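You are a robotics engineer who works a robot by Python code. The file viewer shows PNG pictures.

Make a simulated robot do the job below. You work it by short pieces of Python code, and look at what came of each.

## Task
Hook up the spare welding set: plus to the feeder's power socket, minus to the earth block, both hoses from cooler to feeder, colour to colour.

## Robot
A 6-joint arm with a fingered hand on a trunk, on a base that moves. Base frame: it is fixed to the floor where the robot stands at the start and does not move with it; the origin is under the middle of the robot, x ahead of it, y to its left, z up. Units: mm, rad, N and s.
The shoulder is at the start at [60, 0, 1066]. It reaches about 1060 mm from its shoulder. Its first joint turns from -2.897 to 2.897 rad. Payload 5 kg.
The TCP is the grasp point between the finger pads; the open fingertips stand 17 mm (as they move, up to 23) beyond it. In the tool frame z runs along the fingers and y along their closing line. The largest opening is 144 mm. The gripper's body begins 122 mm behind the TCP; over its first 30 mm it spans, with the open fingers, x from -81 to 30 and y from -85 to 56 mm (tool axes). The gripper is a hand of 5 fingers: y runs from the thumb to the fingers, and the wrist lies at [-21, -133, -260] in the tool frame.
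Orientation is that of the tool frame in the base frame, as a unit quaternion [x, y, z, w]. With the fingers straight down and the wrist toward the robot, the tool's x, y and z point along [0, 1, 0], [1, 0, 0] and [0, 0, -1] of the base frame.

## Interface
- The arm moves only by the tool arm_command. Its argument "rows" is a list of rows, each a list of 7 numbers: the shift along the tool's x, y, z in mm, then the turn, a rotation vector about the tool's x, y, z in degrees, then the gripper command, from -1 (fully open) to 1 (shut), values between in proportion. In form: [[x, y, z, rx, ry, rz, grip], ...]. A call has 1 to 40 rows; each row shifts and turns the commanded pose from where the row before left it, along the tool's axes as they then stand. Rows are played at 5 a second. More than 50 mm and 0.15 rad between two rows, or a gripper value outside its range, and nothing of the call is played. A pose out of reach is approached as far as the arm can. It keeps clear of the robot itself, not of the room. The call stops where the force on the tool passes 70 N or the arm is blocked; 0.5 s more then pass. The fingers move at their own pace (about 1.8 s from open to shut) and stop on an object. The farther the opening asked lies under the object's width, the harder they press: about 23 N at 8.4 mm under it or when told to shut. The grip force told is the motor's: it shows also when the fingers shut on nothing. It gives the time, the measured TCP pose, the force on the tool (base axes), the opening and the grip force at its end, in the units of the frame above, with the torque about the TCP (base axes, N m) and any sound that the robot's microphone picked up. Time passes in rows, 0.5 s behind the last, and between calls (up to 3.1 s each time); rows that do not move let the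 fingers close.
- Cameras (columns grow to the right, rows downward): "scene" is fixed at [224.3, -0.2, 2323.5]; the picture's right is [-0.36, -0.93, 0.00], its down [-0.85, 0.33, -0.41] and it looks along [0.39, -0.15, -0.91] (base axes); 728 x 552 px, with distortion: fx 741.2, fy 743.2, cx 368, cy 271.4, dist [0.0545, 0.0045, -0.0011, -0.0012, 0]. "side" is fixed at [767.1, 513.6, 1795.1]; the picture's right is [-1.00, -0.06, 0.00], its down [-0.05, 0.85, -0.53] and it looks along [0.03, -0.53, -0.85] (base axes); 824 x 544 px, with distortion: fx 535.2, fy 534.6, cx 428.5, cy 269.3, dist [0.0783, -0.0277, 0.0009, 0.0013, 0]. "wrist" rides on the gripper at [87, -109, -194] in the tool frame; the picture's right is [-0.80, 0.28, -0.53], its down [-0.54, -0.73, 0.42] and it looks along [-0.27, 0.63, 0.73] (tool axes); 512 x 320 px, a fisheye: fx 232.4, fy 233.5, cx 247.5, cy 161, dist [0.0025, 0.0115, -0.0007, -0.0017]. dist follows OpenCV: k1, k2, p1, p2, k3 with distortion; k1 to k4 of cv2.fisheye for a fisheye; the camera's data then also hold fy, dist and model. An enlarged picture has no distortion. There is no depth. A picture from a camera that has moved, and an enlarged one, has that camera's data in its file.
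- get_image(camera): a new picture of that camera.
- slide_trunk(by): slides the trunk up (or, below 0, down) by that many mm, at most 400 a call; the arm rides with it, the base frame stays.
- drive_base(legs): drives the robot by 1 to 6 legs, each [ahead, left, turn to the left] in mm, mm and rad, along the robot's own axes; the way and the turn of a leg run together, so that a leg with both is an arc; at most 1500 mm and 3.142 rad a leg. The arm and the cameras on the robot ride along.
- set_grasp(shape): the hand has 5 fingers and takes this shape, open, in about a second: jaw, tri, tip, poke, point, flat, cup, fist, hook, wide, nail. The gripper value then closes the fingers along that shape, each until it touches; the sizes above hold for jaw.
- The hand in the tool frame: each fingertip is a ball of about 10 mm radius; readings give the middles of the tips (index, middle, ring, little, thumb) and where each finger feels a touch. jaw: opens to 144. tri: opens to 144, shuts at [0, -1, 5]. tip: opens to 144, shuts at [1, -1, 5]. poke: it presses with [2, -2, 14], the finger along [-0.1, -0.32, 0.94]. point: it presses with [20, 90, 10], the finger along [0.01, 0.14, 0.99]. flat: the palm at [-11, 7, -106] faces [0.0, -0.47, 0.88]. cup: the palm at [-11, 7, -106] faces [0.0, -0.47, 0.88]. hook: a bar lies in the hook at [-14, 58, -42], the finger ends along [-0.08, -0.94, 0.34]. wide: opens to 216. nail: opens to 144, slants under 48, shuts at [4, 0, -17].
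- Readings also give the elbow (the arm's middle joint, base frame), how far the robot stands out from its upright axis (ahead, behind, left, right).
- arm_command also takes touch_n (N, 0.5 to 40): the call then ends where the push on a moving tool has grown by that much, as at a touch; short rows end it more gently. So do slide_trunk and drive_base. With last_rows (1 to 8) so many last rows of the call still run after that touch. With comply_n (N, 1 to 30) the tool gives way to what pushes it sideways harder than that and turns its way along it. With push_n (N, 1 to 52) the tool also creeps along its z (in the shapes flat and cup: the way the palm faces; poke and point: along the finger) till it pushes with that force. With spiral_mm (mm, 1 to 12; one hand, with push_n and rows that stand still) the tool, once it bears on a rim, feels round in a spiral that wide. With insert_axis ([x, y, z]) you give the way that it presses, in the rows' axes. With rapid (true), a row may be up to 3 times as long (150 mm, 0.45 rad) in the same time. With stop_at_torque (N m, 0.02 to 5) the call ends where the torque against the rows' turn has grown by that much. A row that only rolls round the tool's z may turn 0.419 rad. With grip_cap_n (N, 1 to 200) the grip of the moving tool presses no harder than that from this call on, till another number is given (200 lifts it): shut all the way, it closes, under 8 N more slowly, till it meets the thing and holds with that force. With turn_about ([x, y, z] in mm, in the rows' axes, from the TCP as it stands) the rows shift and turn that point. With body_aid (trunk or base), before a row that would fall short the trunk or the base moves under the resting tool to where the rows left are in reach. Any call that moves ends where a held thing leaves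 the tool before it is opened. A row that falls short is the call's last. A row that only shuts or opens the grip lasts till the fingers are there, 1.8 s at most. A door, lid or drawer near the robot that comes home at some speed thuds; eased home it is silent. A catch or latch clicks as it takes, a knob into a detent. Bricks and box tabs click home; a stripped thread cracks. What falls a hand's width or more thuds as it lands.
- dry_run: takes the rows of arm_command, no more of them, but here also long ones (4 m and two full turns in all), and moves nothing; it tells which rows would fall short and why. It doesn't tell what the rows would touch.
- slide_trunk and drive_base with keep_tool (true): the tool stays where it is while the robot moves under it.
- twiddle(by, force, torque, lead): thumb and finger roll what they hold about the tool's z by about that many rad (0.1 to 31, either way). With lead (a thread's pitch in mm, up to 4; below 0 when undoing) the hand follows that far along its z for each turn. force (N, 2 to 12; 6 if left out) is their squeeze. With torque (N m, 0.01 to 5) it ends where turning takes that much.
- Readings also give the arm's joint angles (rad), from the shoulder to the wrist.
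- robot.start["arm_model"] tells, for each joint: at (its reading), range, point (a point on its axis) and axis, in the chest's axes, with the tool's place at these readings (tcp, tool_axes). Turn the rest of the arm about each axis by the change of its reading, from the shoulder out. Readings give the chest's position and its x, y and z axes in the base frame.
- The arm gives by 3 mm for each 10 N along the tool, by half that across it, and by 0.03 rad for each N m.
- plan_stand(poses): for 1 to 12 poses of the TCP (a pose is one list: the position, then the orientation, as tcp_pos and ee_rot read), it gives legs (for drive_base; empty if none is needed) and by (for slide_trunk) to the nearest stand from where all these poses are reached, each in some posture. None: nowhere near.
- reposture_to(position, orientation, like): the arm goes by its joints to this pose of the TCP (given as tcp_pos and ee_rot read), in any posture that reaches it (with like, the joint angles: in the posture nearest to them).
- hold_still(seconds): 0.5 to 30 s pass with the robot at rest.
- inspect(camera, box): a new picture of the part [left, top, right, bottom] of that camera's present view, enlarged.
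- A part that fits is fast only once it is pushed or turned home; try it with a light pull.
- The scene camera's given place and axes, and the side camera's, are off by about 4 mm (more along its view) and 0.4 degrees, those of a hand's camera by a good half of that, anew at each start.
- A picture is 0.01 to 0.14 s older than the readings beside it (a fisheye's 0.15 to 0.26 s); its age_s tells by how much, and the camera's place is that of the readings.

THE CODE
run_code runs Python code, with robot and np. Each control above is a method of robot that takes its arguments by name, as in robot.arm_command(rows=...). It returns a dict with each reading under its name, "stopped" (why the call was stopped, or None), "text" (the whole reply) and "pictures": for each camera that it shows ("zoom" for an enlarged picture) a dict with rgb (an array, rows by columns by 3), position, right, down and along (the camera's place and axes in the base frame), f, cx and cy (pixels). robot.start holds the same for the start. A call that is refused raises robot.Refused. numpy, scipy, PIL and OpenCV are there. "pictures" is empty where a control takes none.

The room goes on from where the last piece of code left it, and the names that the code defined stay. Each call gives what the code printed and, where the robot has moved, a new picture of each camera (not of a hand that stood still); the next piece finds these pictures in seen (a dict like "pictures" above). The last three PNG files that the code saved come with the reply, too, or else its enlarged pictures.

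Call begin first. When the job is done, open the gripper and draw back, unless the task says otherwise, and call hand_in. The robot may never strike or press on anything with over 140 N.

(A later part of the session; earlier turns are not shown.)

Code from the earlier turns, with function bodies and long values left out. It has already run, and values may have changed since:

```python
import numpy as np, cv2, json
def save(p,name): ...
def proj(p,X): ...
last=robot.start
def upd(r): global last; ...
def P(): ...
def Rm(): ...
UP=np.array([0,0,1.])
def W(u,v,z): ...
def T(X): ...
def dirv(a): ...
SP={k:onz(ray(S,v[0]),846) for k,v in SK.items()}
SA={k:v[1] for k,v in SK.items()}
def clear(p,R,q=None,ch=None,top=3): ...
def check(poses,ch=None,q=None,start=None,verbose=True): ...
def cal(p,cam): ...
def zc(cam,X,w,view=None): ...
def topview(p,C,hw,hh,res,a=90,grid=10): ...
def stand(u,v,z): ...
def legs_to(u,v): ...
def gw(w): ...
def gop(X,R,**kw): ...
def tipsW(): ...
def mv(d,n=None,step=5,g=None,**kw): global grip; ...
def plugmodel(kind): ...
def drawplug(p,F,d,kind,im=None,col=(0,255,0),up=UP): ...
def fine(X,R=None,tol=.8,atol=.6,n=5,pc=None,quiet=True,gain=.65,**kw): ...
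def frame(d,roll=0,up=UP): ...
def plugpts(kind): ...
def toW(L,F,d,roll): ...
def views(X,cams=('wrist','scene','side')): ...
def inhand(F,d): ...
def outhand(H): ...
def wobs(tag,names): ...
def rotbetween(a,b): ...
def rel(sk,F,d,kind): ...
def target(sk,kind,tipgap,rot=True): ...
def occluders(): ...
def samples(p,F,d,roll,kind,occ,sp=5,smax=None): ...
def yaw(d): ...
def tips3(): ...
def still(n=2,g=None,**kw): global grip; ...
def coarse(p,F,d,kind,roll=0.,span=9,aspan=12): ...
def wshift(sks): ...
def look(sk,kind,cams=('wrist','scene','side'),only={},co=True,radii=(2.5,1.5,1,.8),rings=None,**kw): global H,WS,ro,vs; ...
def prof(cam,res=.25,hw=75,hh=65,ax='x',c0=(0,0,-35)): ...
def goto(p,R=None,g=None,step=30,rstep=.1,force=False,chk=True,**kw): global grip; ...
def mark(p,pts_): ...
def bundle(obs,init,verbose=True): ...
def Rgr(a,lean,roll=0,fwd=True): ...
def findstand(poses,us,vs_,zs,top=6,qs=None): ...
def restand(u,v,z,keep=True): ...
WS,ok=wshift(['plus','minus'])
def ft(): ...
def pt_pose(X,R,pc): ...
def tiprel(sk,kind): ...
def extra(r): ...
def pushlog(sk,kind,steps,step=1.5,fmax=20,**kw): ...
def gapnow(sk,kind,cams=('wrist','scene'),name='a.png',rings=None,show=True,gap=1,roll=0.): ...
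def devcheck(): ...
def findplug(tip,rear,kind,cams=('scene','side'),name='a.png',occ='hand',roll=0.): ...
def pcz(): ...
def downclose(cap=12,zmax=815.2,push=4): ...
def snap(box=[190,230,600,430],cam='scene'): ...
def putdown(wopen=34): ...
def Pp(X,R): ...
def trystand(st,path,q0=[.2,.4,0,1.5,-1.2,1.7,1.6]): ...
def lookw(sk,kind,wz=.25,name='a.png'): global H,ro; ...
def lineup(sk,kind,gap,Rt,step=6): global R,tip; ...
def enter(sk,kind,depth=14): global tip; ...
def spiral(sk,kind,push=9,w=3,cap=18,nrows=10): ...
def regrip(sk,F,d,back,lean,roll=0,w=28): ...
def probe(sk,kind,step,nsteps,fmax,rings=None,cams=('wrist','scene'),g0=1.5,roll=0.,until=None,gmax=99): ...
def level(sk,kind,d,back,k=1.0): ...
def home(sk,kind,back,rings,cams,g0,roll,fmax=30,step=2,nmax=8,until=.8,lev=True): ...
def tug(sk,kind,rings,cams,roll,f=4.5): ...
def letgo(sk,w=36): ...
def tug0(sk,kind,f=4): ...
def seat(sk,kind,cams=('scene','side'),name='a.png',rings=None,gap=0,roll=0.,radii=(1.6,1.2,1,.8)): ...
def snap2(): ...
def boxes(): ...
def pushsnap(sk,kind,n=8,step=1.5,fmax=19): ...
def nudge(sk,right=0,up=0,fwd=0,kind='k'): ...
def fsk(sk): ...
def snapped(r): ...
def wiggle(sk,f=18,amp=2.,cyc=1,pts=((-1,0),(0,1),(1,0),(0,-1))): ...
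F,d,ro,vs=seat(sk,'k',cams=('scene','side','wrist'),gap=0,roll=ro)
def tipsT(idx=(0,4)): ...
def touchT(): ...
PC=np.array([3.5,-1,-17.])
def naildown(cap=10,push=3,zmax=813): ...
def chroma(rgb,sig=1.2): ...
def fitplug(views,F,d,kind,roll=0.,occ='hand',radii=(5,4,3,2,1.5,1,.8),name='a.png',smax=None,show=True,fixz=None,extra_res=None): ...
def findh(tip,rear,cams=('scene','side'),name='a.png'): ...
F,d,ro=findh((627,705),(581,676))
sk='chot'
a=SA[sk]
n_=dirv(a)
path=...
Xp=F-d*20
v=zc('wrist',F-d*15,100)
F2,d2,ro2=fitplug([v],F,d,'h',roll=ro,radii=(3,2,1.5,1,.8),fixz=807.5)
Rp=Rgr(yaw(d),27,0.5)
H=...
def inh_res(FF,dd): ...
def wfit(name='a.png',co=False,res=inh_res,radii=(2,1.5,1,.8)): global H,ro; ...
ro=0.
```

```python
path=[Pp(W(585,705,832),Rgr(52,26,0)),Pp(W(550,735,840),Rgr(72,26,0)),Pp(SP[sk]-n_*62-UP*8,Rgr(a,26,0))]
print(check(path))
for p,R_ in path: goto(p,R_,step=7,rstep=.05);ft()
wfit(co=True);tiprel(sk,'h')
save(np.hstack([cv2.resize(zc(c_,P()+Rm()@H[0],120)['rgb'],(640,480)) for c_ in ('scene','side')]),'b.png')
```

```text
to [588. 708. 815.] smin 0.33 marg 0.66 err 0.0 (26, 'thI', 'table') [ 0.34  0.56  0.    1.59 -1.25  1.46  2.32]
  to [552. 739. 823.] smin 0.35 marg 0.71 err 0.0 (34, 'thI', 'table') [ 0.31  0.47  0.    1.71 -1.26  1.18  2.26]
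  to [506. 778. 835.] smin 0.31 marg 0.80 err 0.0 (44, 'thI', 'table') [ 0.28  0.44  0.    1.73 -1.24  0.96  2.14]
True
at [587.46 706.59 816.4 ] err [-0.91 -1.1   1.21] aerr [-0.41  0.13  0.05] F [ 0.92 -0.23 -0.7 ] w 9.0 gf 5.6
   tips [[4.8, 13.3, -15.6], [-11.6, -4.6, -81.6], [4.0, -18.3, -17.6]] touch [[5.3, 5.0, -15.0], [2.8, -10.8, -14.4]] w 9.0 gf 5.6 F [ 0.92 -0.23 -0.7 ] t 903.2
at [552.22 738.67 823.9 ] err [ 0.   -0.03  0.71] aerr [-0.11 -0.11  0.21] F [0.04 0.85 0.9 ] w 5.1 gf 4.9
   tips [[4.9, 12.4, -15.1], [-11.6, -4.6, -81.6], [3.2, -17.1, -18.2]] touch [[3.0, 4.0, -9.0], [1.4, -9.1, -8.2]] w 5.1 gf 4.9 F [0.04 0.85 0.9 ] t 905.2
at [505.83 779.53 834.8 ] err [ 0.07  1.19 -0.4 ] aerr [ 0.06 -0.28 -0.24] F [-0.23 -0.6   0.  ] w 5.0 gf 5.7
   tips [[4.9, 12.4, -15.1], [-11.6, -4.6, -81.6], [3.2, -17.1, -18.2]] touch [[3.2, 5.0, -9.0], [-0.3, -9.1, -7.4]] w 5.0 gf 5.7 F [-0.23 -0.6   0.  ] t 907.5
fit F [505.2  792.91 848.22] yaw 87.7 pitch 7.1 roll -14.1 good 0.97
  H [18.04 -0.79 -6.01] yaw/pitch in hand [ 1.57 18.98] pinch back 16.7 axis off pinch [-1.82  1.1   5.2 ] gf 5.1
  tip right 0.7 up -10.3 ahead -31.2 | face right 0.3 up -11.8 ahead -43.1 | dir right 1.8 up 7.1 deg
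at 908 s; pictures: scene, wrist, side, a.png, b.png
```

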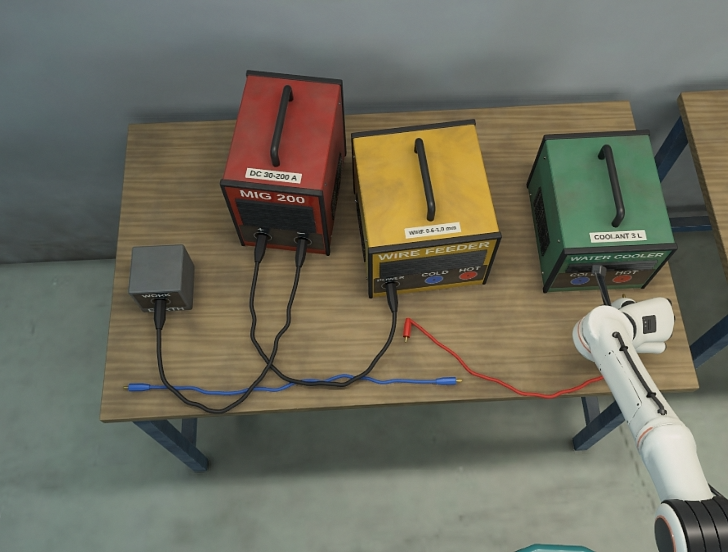

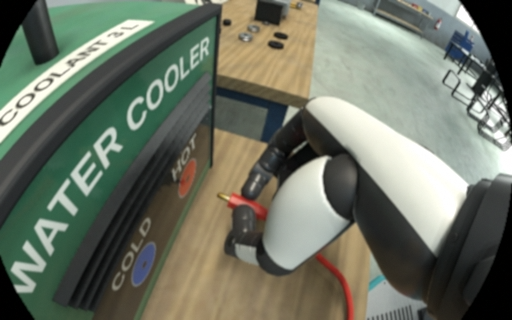

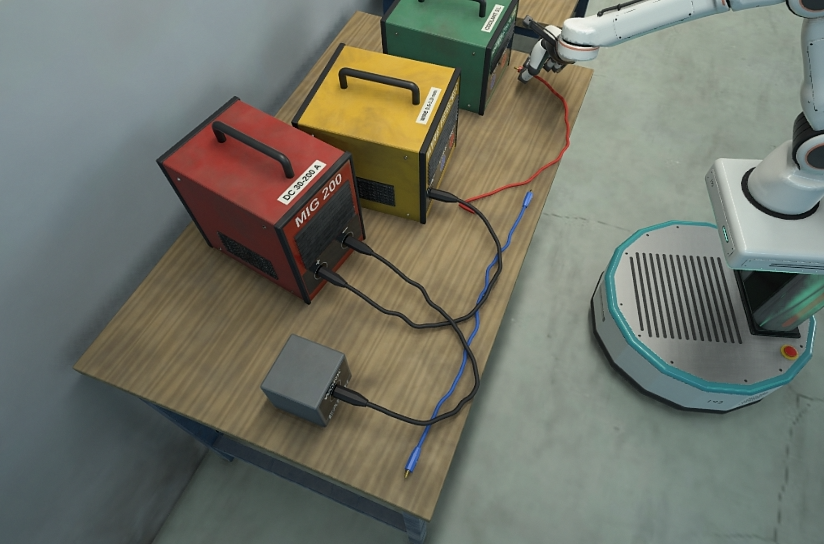

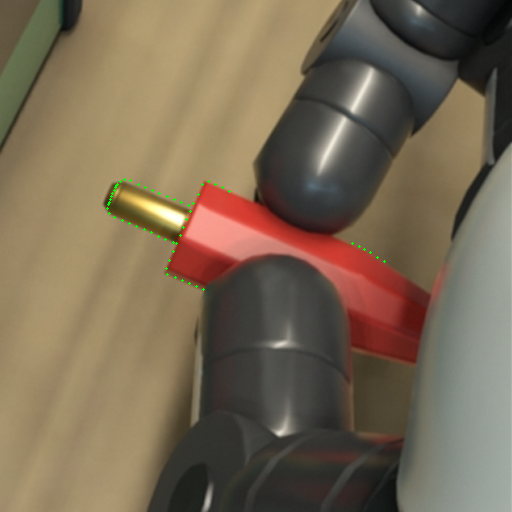

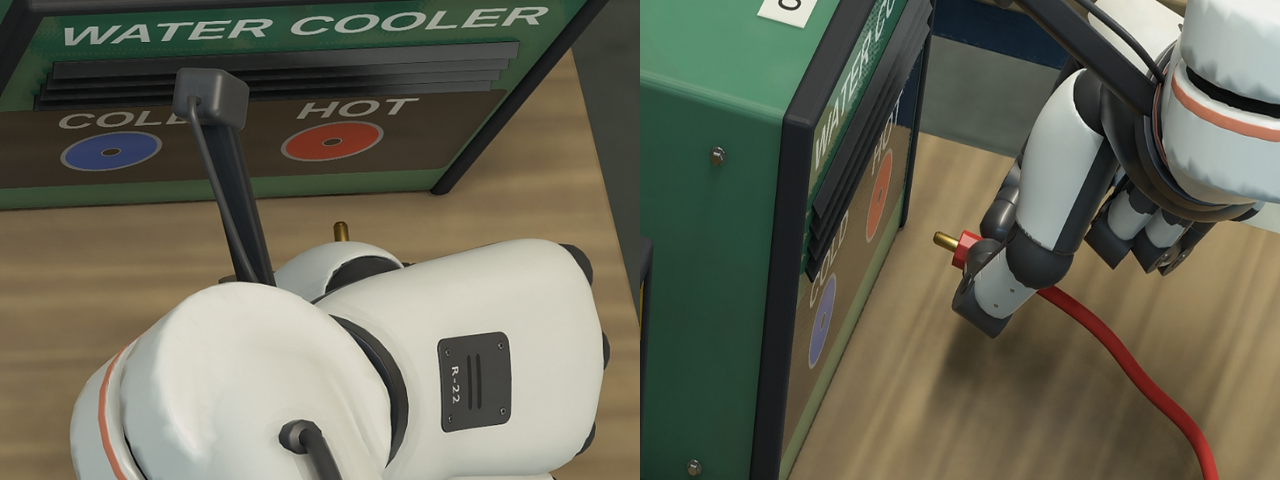

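```python
_pm0=plugmodel
def plugmodel(kind):
    m=_pm0(kind)
    if kind!='k': m['pin']=12.5
    return m
def look3(sk,cams=('wrist','scene','side'),only={'scene':4,'side':-3},rings=None,res=None,radii=(2,1.5,1,.8),name='a.png'):
    global H,ro,vs,WS
    F,d=outhand(H);vs=views(F+d*3,cams)
    WS,ok=wshift(rings or [sk]);print('  wshift',T(WS),ok)
    for v,c_ in zip(vs,cams):
        if c_ in only: v['only']=only[c_]
        if c_=='wrist': v['position']=v['position']+WS
    F,d,ro=fitplug(vs,F+WS,d,'h',roll=ro,radii=radii,name=name,extra_res=res);H=inhand(F-WS,d);print('  H',H[0],np.degrees(np.arcsin(H[1][1:])))
    return rel(sk,F,d,'h')
look3(sk,rings=['chot','ccold'],radii=(3,2,1.5,1,.8))
R_=rotbetween(Rm()@H[1],n_)@Rm();print(clear(pt_pose(SP[sk]-n_*4,R_,H[0]),R_,top=4))
```

```text
wshift [-0.5  -0.47 -0.2 ] ['chot', 'ccold']
fit F [505.85 792.79 845.3 ] yaw 87.3 pitch 7.2 roll -77.5 good 0.95
  H [17.17  0.34 -3.39] [ 2.01 18.81]
  tip right 1.5 up -13.1 ahead -30.8 | face right 1.0 up -14.7 ahead -43.2 | dir right 2.2 up 7.2 deg
[(6, 'idxP', 'coolg'), (10, 'idxD', 'cool'), (56, 'cam', 'coolh'), (67, 'thI', 'table')]
at 908 s; pictures: scene, wrist, side, a.png
```

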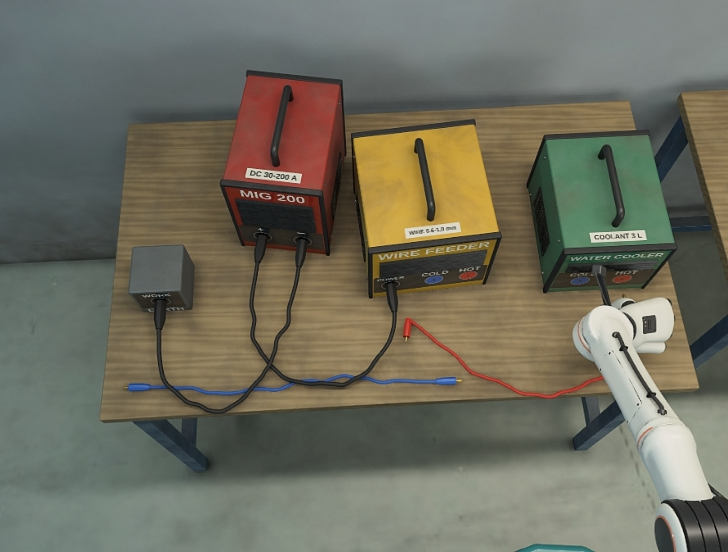

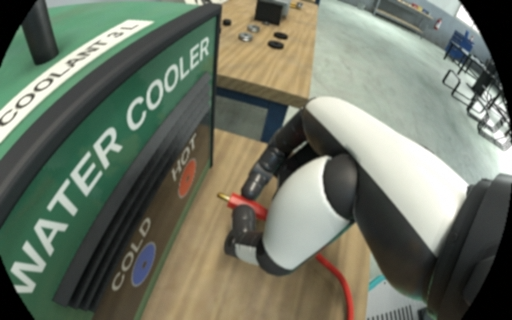

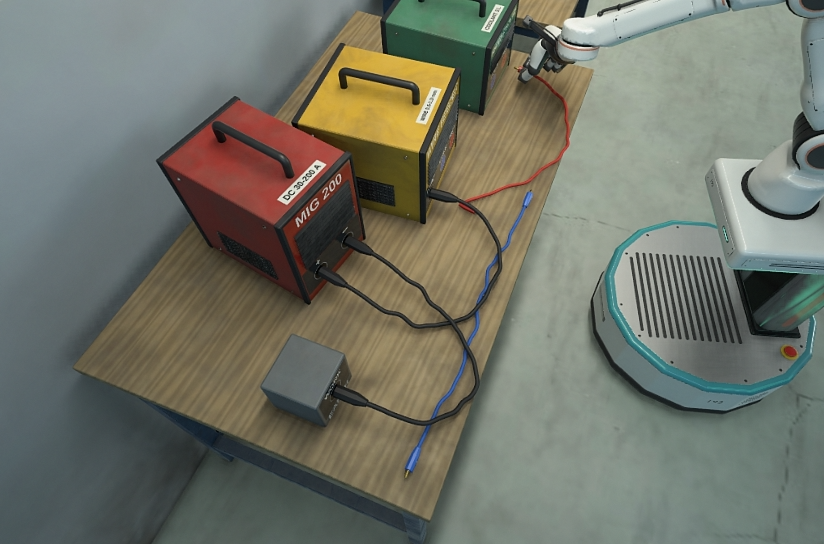

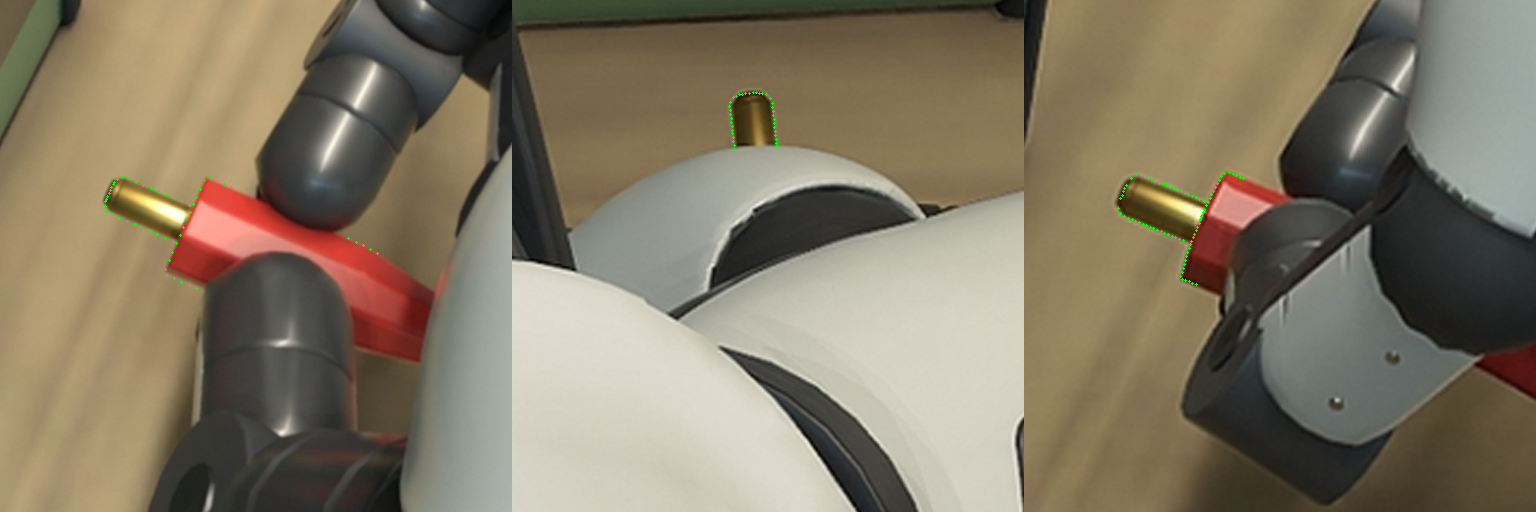

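```python
Rt=Rm()@np.eye(3)
R=rotbetween(Rm()@H[1],n_*np.cos(.02)+UP*np.sin(.02))@Rm();tip=H[0]+H[1]*12.5
goto(pt_pose(SP[sk]-n_*18,R,tip),R,step=4,rstep=.03);fine(SP[sk]-n_*12,R,pc=tip,n=3);ft()
look3(sk,rings=['chot','ccold'],only={'scene':7,'side':-3})
```

```text
at [504.7  788.83 848.4 ] err [-0.39 -1.72 -2.31] aerr [0.29 0.25 0.03] F [-0.1  -0.03  0.2 ] w 5.0 gf 5.2
fine: err [-1.02 -0.54  0.48] aerr [ 0.4   0.29 -0.08] F [-0.2  -0.69  0.6 ] n 2
   tips [[4.9, 12.4, -15.1], [-11.6, -4.6, -81.6], [3.2, -17.1, -18.2]] touch [[2.3, 4.3, -9.1], [-0.1, -9.0, -7.5]] w 5.0 gf 4.7 F [-0.2  -0.69  0.6 ] t 911.6
  wshift [ 0.15 -0.77 -0.04] ['chot']
fit F [502.59 810.07 860.85] yaw 88.0 pitch 0.9 roll -72.3 good 0.96
  H [17.38 -1.22 -4.31] [ 3.46 19.39]
  tip right -2.1 up 1.0 ahead -13.5 | face right -2.4 up 0.8 ahead -26.0 | dir right 1.5 up 0.9 deg
at 912 s; pictures: scene, wrist, side, a.png
```

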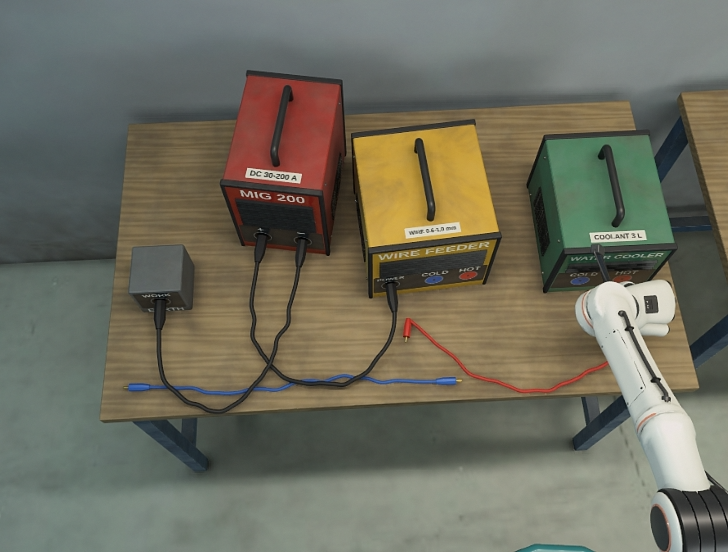

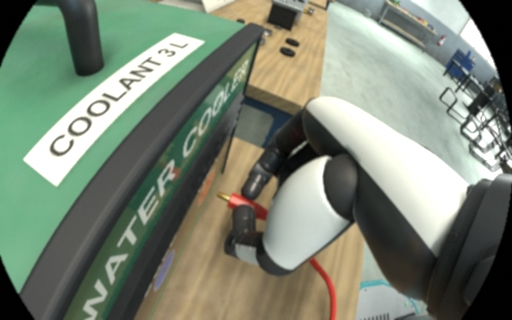

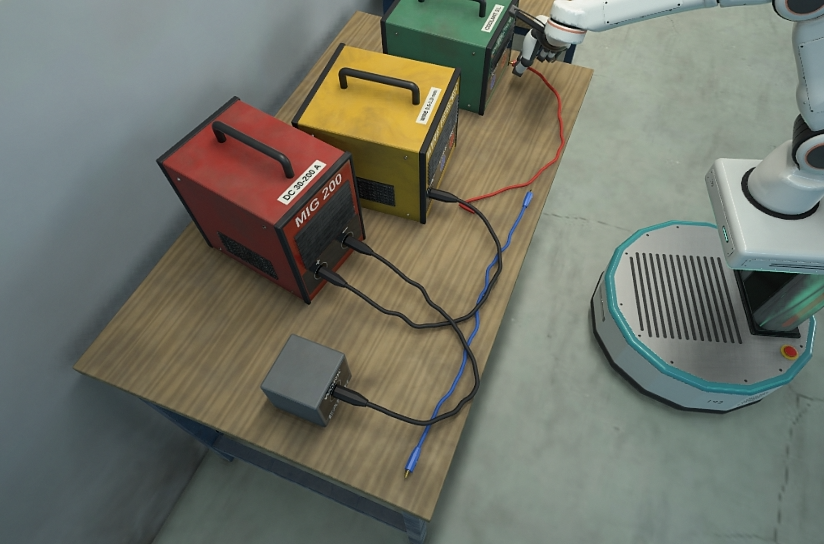

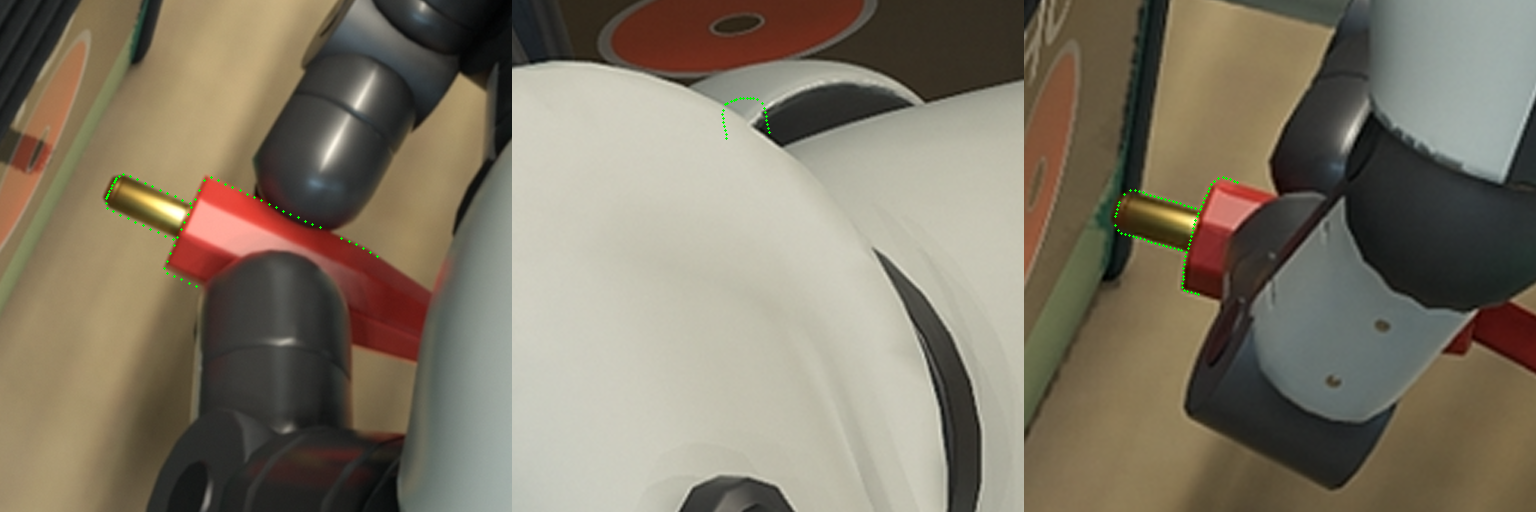

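```python
dd=H[1].copy();tn=np.array([29.1,.35,-.2]);H=(tn-dd*12.5,dd);tip=tn
R=rotbetween(Rm()@H[1],n_)@Rm()
fine(SP[sk]-n_*3,R,pc=tip,n=5,tol=.5,touch_n=3);tiprel(sk,'h')
upd(robot.hold_still(seconds=.5))
def peek(sk,cams=('wrist','side'),w=40,name='a.png'):
    out=[]
    for c_ in cams:
        p=zc(c_,SP[sk]-dirv(SA[sk])*6,{'wrist':54,'scene':100,'side':90}[c_]);mm=np.linalg.norm(SP[sk]-p['position'])/p['f'];c0=proj(p,SP[sk]-dirv(SA[sk])*6);h=w/2/mm
        M=np.array([[320/h,0,320-320/h*c0[0]],[0,320/h,320-320/h*c0[1]]]);im=cv2.warpAffine(p['rgb'],M,(640,640),flags=cv2.INTER_CUBIC)
        for t in np.arange(0,16,2.):
            q=M@np.r_[proj(p,SP[sk]-dirv(SA[sk])*t),1];cv2.circle(im,(int(q[0]),int(q[1])),2,(0,255,0),-1)
        out.append(im)
    save(np.hstack(out),name)
peek(sk)
```

```text
fine: err [ 1.57  0.48 -0.57] aerr [-0.06  0.03 -0.1 ] F [-1.07  0.39  0.6 ] n 4
  tip right 1.6 up -0.6 ahead -2.5 | face right 1.5 up -0.6 ahead -15.0 | dir right 0.1 up -0.1 deg
at 916 s; pictures: scene, wrist, side, a.png
```

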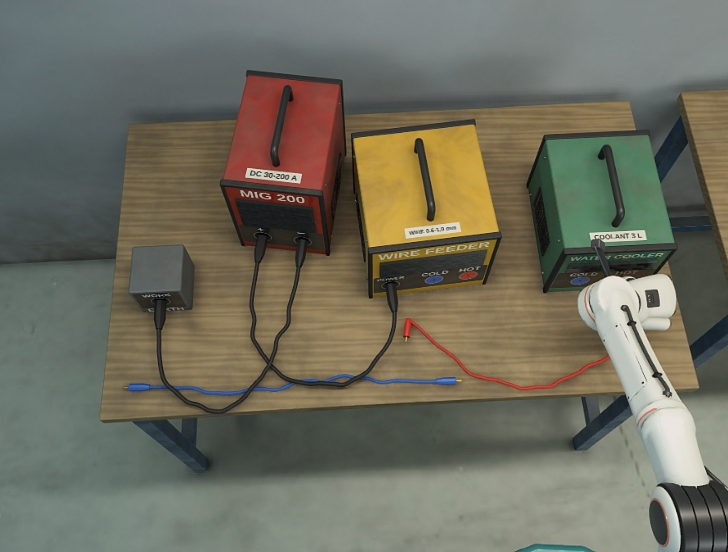

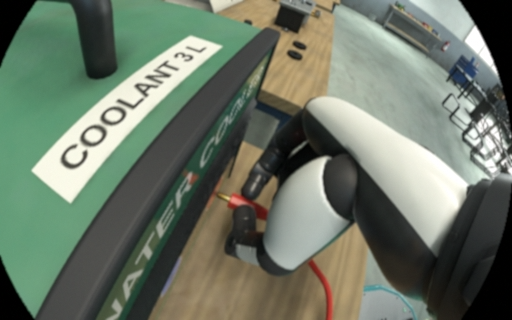

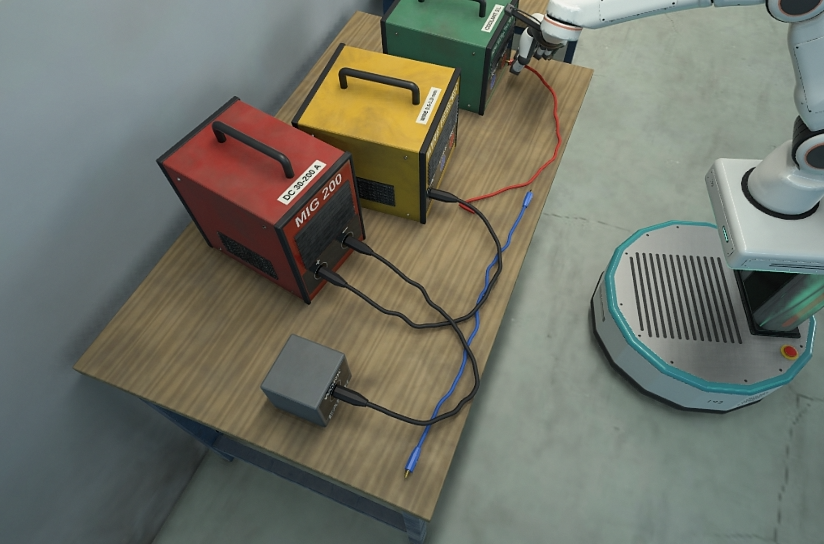

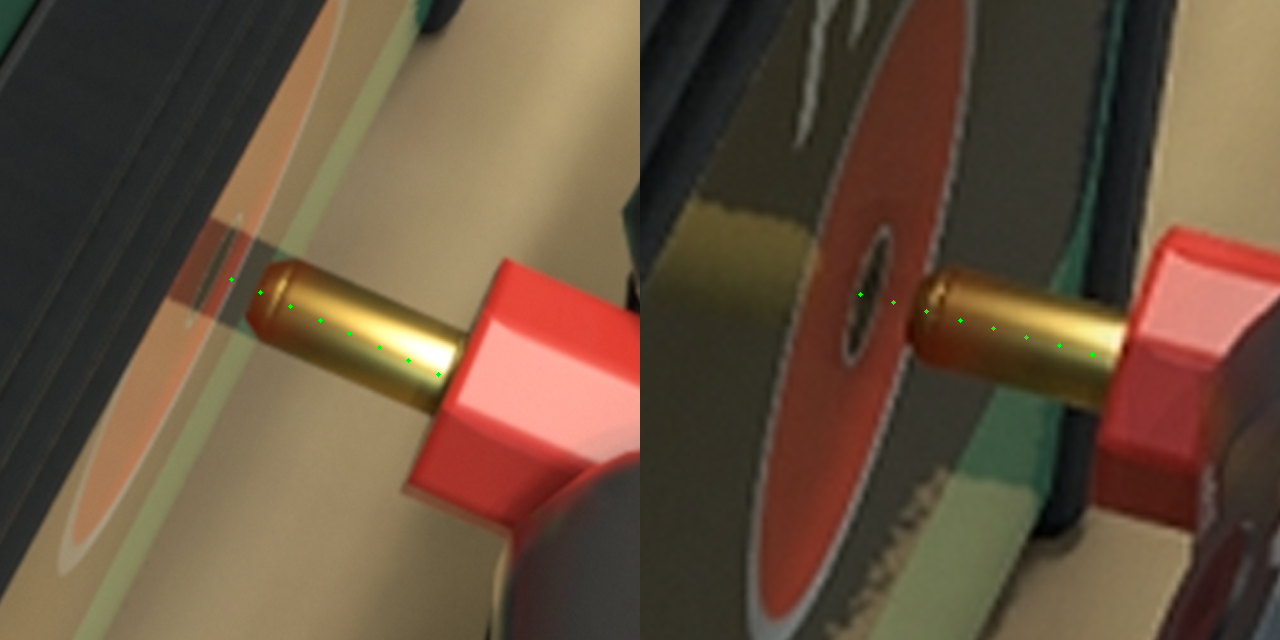

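```python
r=mv(n_*10,step=.8,touch_n=2.5);tiprel(sk,'h');print(extra(r));ft()
upd(robot.hold_still(seconds=.5));peek(sk)
```

```text
at [506.23 812.25 849.4 ] F [ 0.51  0.06 -0.2 ] w 5.5 gf 8.1 stop stopped in row 11: the force on the tool changed by as much as was asked; the commanded pose now lies on the row's line, as far along as the tool got
  tip right -0.0 up -0.7 ahead 3.6 | face right -0.1 up -0.7 ahead -8.9 | dir right 0.1 up 0.1 deg
["stopped in row 11: the force on the tool changed by as much as was asked; the commanded pose now lies on the row's line, as far along as the tool got"]
   tips [[4.9, 12.4, -15.1], [-12.2, -3.4, -83.8], [3.1, -16.7, -17.9]] touch [[2.9, 4.7, -8.6], [-2.0, -8.9, -8.7]] w 5.5 gf 8.1 F [ 0.51  0.06 -0.2 ] t 918.9
at 919 s; pictures: scene, wrist, side, a.png
```

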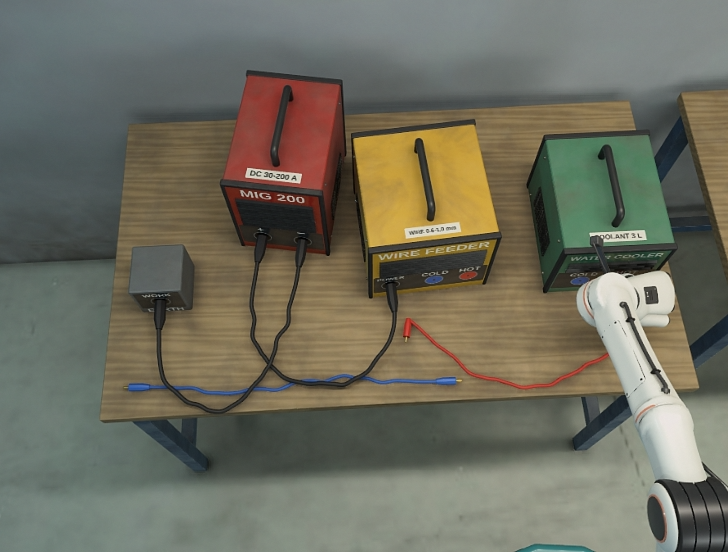

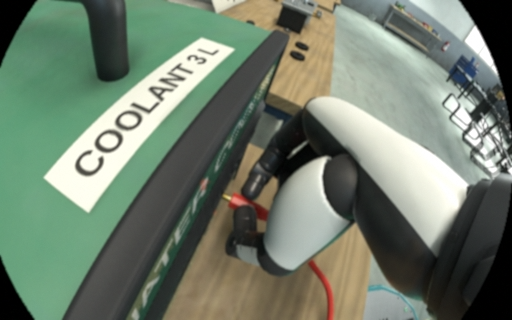

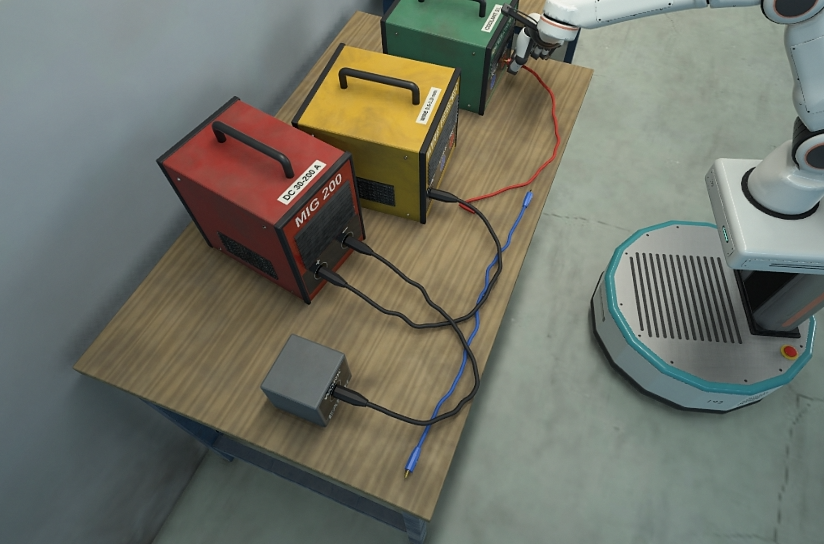

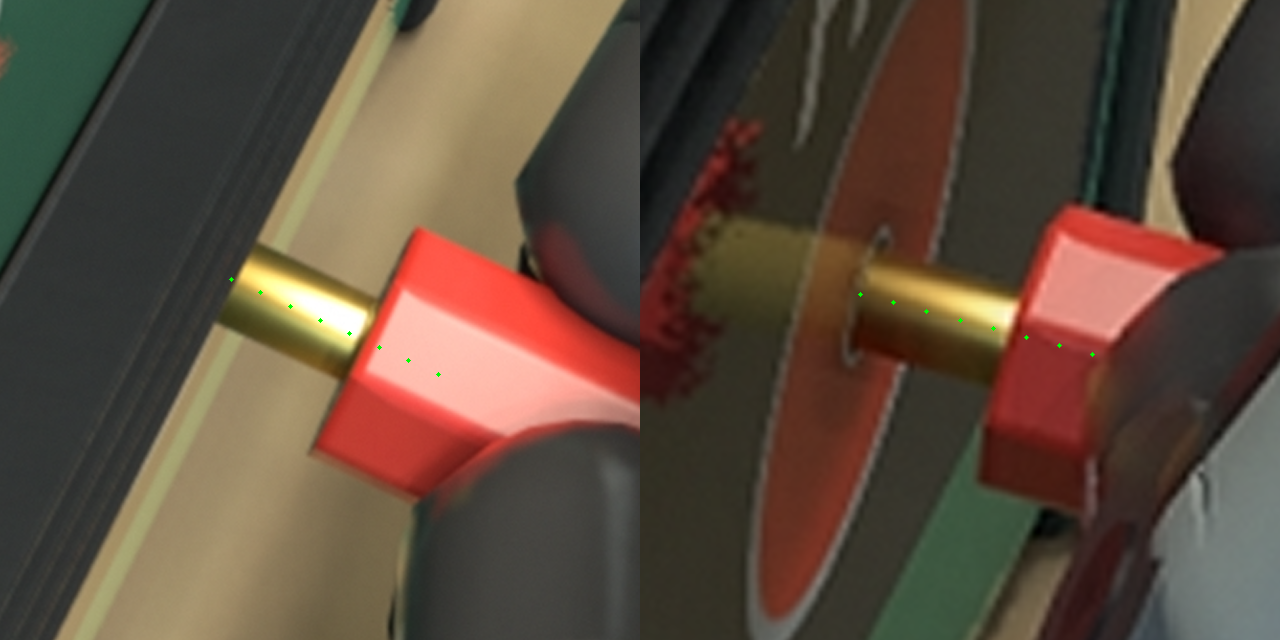

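```python
print(pushsnap(sk,'h',n=6,step=1.3,fmax=7));ft()
upd(robot.hold_still(seconds=.5));peek(sk);print(clear(P(),Rm()))
```

```text
face ahead -7.5 right 0.7 up -0.4 | F along -2.9 right 0.7 up -0.9 gf 11.5 tipx [4.9, -10.7, 3.1] []
face ahead -5.8 right -1.3 up -0.8 | F along -3.0 right -0.3 up -0.5 gf 11.9 tipx [4.9, -10.7, 3.1] []
face ahead -5.3 right -1.4 up -0.7 | F along -3.3 right 0.3 up -0.6 gf 11.3 tipx [4.9, -10.7, 3.1] []
face ahead -5.0 right 0.1 up -0.9 | F along -6.1 right 0.4 up -0.6 gf 12.3 tipx [4.9, -10.7, 3.1] []
face ahead -4.4 right 0.3 up -1.0 | F along -7.0 right -0.3 up 0.1 gf 12.4 tipx [4.9, -10.7, 3.1] []
False
   tips [[4.9, 12.4, -15.1], [-10.7, -2.7, -82.9], [3.1, -16.7, -17.9]] touch [[0.9, 5.3, -8.7], [-0.9, -9.5, -8.7]] w 4.6 gf 12.4 F [ 0.29 -7.05  0.3 ] t 924.3
[(5, 'idxP', 'coolg'), (9, 'idxD', 'cool'), (58, 'cam', 'coolh')]
at 925 s; pictures: scene, wrist, side, a.png
```

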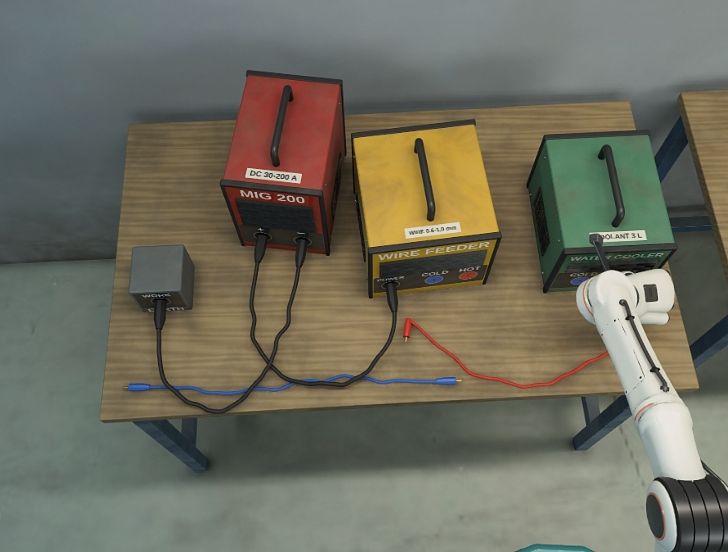

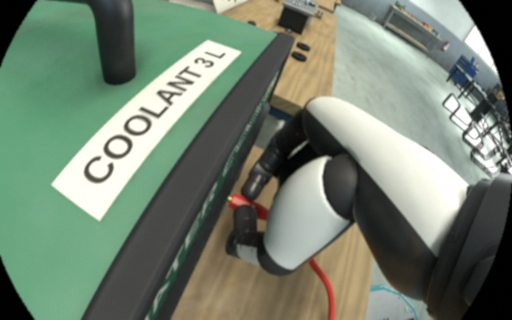

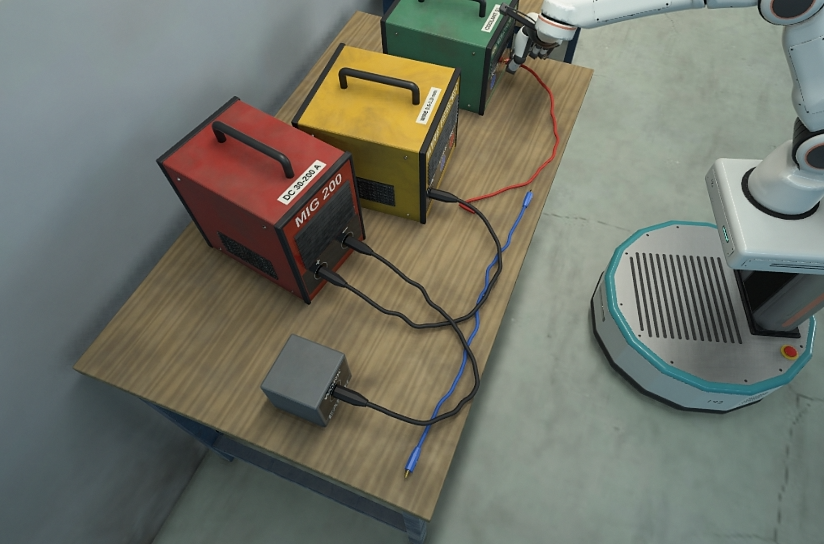

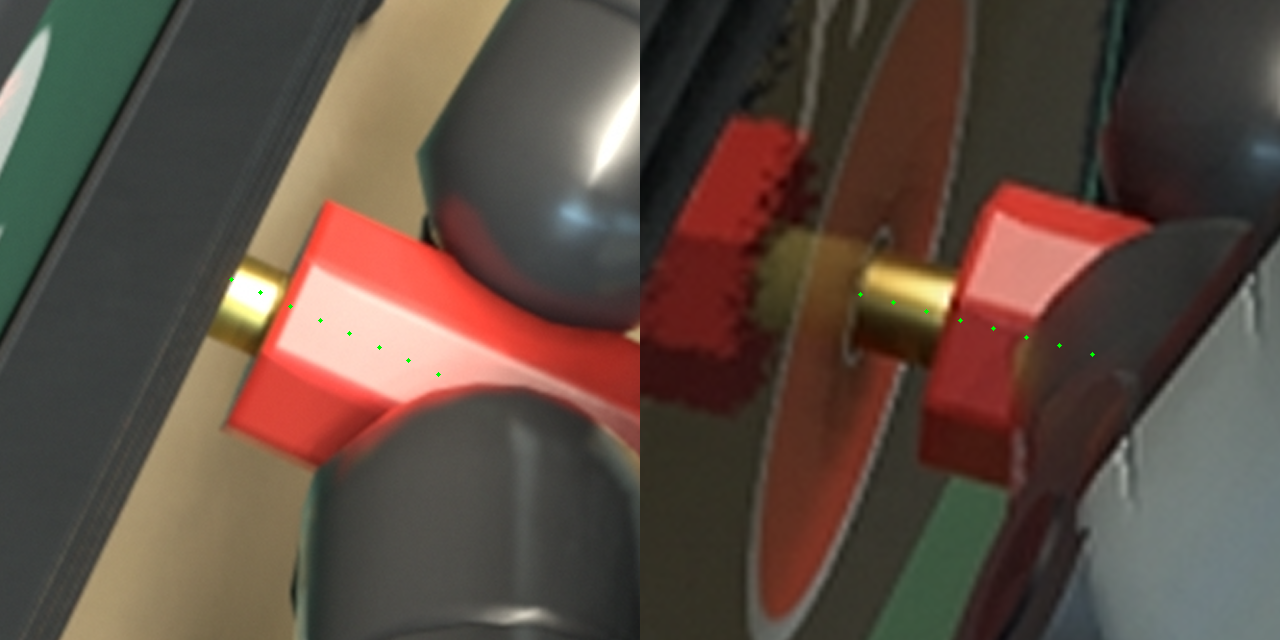

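```python
_nudge0=nudge
still(2,grip_cap_n=18);ft()
got=False
for rr,uu in ((0,.7),(-.7,0),(0.7,.5),(.6,-.5),(-.6,0)):
    fw=float(np.clip((12+fsk(sk)[0])/2.5,-1.5,1.5))
    r=nudge(sk,rr,uu,round(fw,1));print('    gf',last['grip_force'],T(last['moment']),last['touch'][0],last['touch'][4])
    if snapped(r): got=True;break
ft();upd(robot.hold_still(seconds=.5));peek(sk);print(got,clear(P(),Rm()))
```

```text
tips [[4.9, 12.4, -15.1], [-10.7, -2.7, -82.9], [3.1, -16.7, -17.9]] touch [[1.3, 4.8, -7.6], [-1.9, -9.4, -7.6]] w 3.8 gf 17.8 F [ 0.43 -5.22  0.9 ] t 925.5
nudge (0, 0.7, 1.5) face ahead -3.2 right -0.5 up 0.3 | F along -8.8 right -0.2 up 0.5 []
    gf 18.1 [ 0.09 -0.   -0.01] [0.2, 4.8, -8.1] [-1.7, -9.2, -7.3]
nudge (-0.7, 0, 1.3) face ahead -2.9 right -0.8 up 0.2 | F along -10.0 right 0.9 up 0.1 []
    gf 18.0 [ 0.09 -0.   -0.07] [0.6, 5.0, -8.7] [-1.8, -8.0, -8.1]
nudge (0.7, 0.5, 0.8) face ahead -2.2 right -0.7 up -0.5 | F along -10.3 right 0.3 up 0.4 []
    gf 17.5 [ 0.1   0.02 -0.03] [1.6, 3.5, -9.4] [-1.0, -8.9, -8.9]
nudge (0.6, -0.5, 0.7) face ahead -2.0 right 1.5 up -1.1 | F along -11.9 right -0.3 up 0.5 []
    gf 18.1 [0.11 0.01 0.02] [0.8, 3.8, -9.7] [0.2, -8.4, -9.0]
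nudge (-0.6, 0, 0.0) face ahead -2.0 right 1.3 up -0.9 | F along -10.2 right 1.2 up -0.6 []
    gf 18.3 [ 0.13 -0.   -0.02] [2.0, 3.8, -8.5] [0.0, -9.1, -9.0]
   tips [[4.5, 11.2, -15.1], [-10.7, -2.7, -82.9], [2.8, -16.7, -17.3]] touch [[2.0, 3.8, -8.5], [0.0, -9.1, -9.0]] w 3.5 gf 18.3 F [  0.39 -10.6   -0.7 ] t 930.0
False [(3, 'idxP', 'coolg'), (7, 'idxD', 'cool'), (55, 'cam', 'coolh')]
at 931 s; pictures: scene, wrist, side, a.png
```

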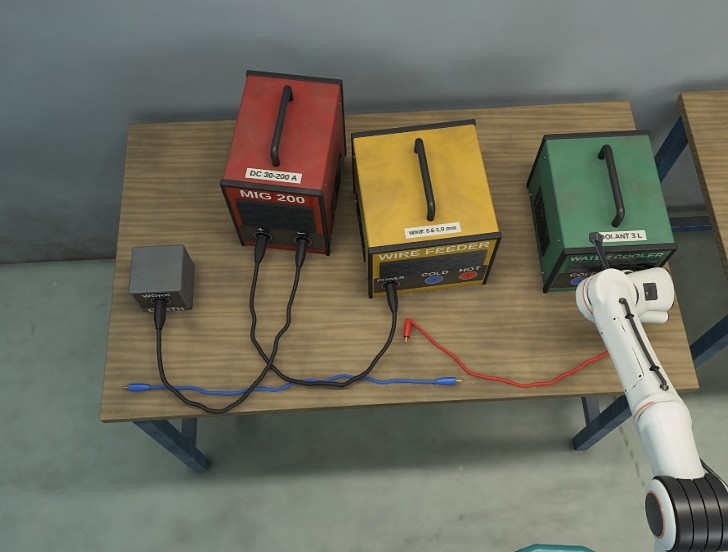

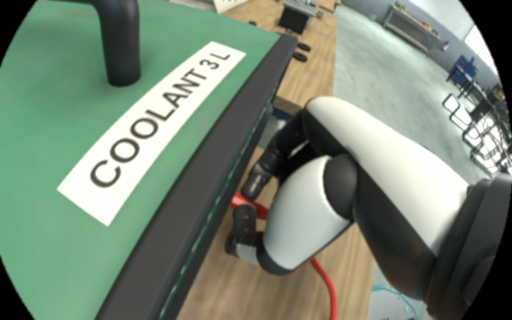

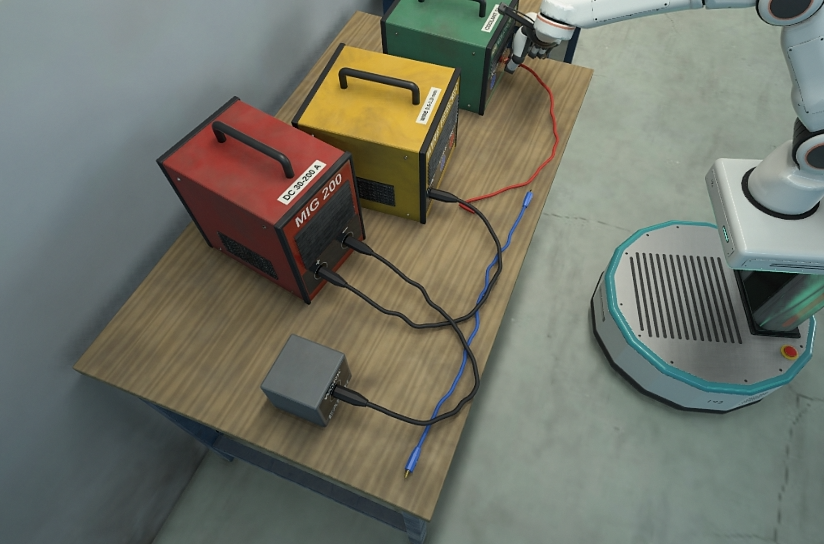

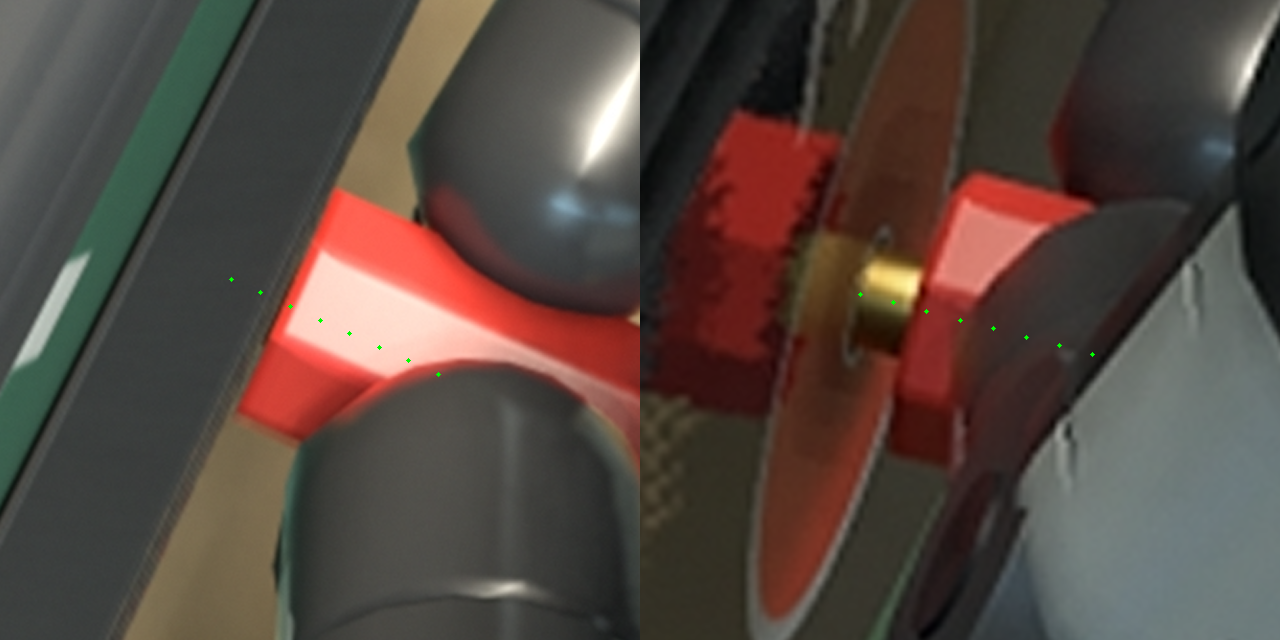

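```python
for rr,uu in ((-.3,.4),(0,.3),(0,0)):
    r=nudge(sk,rr,uu,1.2);print('    gf',last['grip_force'],T(last['moment']),last['touch'][0],last['touch'][4])
    if snapped(r): got=True;break
    if fsk(sk)[0]<-14.5: break
ft();upd(robot.hold_still(seconds=.5));peek(sk);print(got,clear(P(),Rm()))
```

```text
nudge (-0.3, 0.4, 1.2) face ahead 0.3 right -1.2 up -0.1 | F along -8.8 right 1.6 up -1.3 []
    gf 18.2 [ 0.09  0.04 -0.06] [4.5, 4.9, -8.5] [0.1, -9.4, -8.6]
nudge (0, 0.3, 1.2) face ahead 1.7 right -0.1 up -1.1 | F along -8.6 right 1.6 up -1.3 ['heard: snap']
    gf 17.9 [0.07 0.03 0.01] [3.9, 4.9, -8.4] [-0.5, -8.6, -8.7]
   tips [[4.5, 11.2, -15.1], [-10.7, -2.7, -82.9], [2.8, -16.7, -17.3]] touch [[3.9, 4.9, -8.4], [-0.5, -8.6, -8.7]] w 3.5 gf 17.9 F [ 1.35 -9.65 -2.7 ] t 932.3
True [(-1, 'idxP', 'coolg'), (3, 'idxD', 'cool'), (54, 'cam', 'coolh')]
at 933 s; pictures: scene, wrist, side, a.png
```

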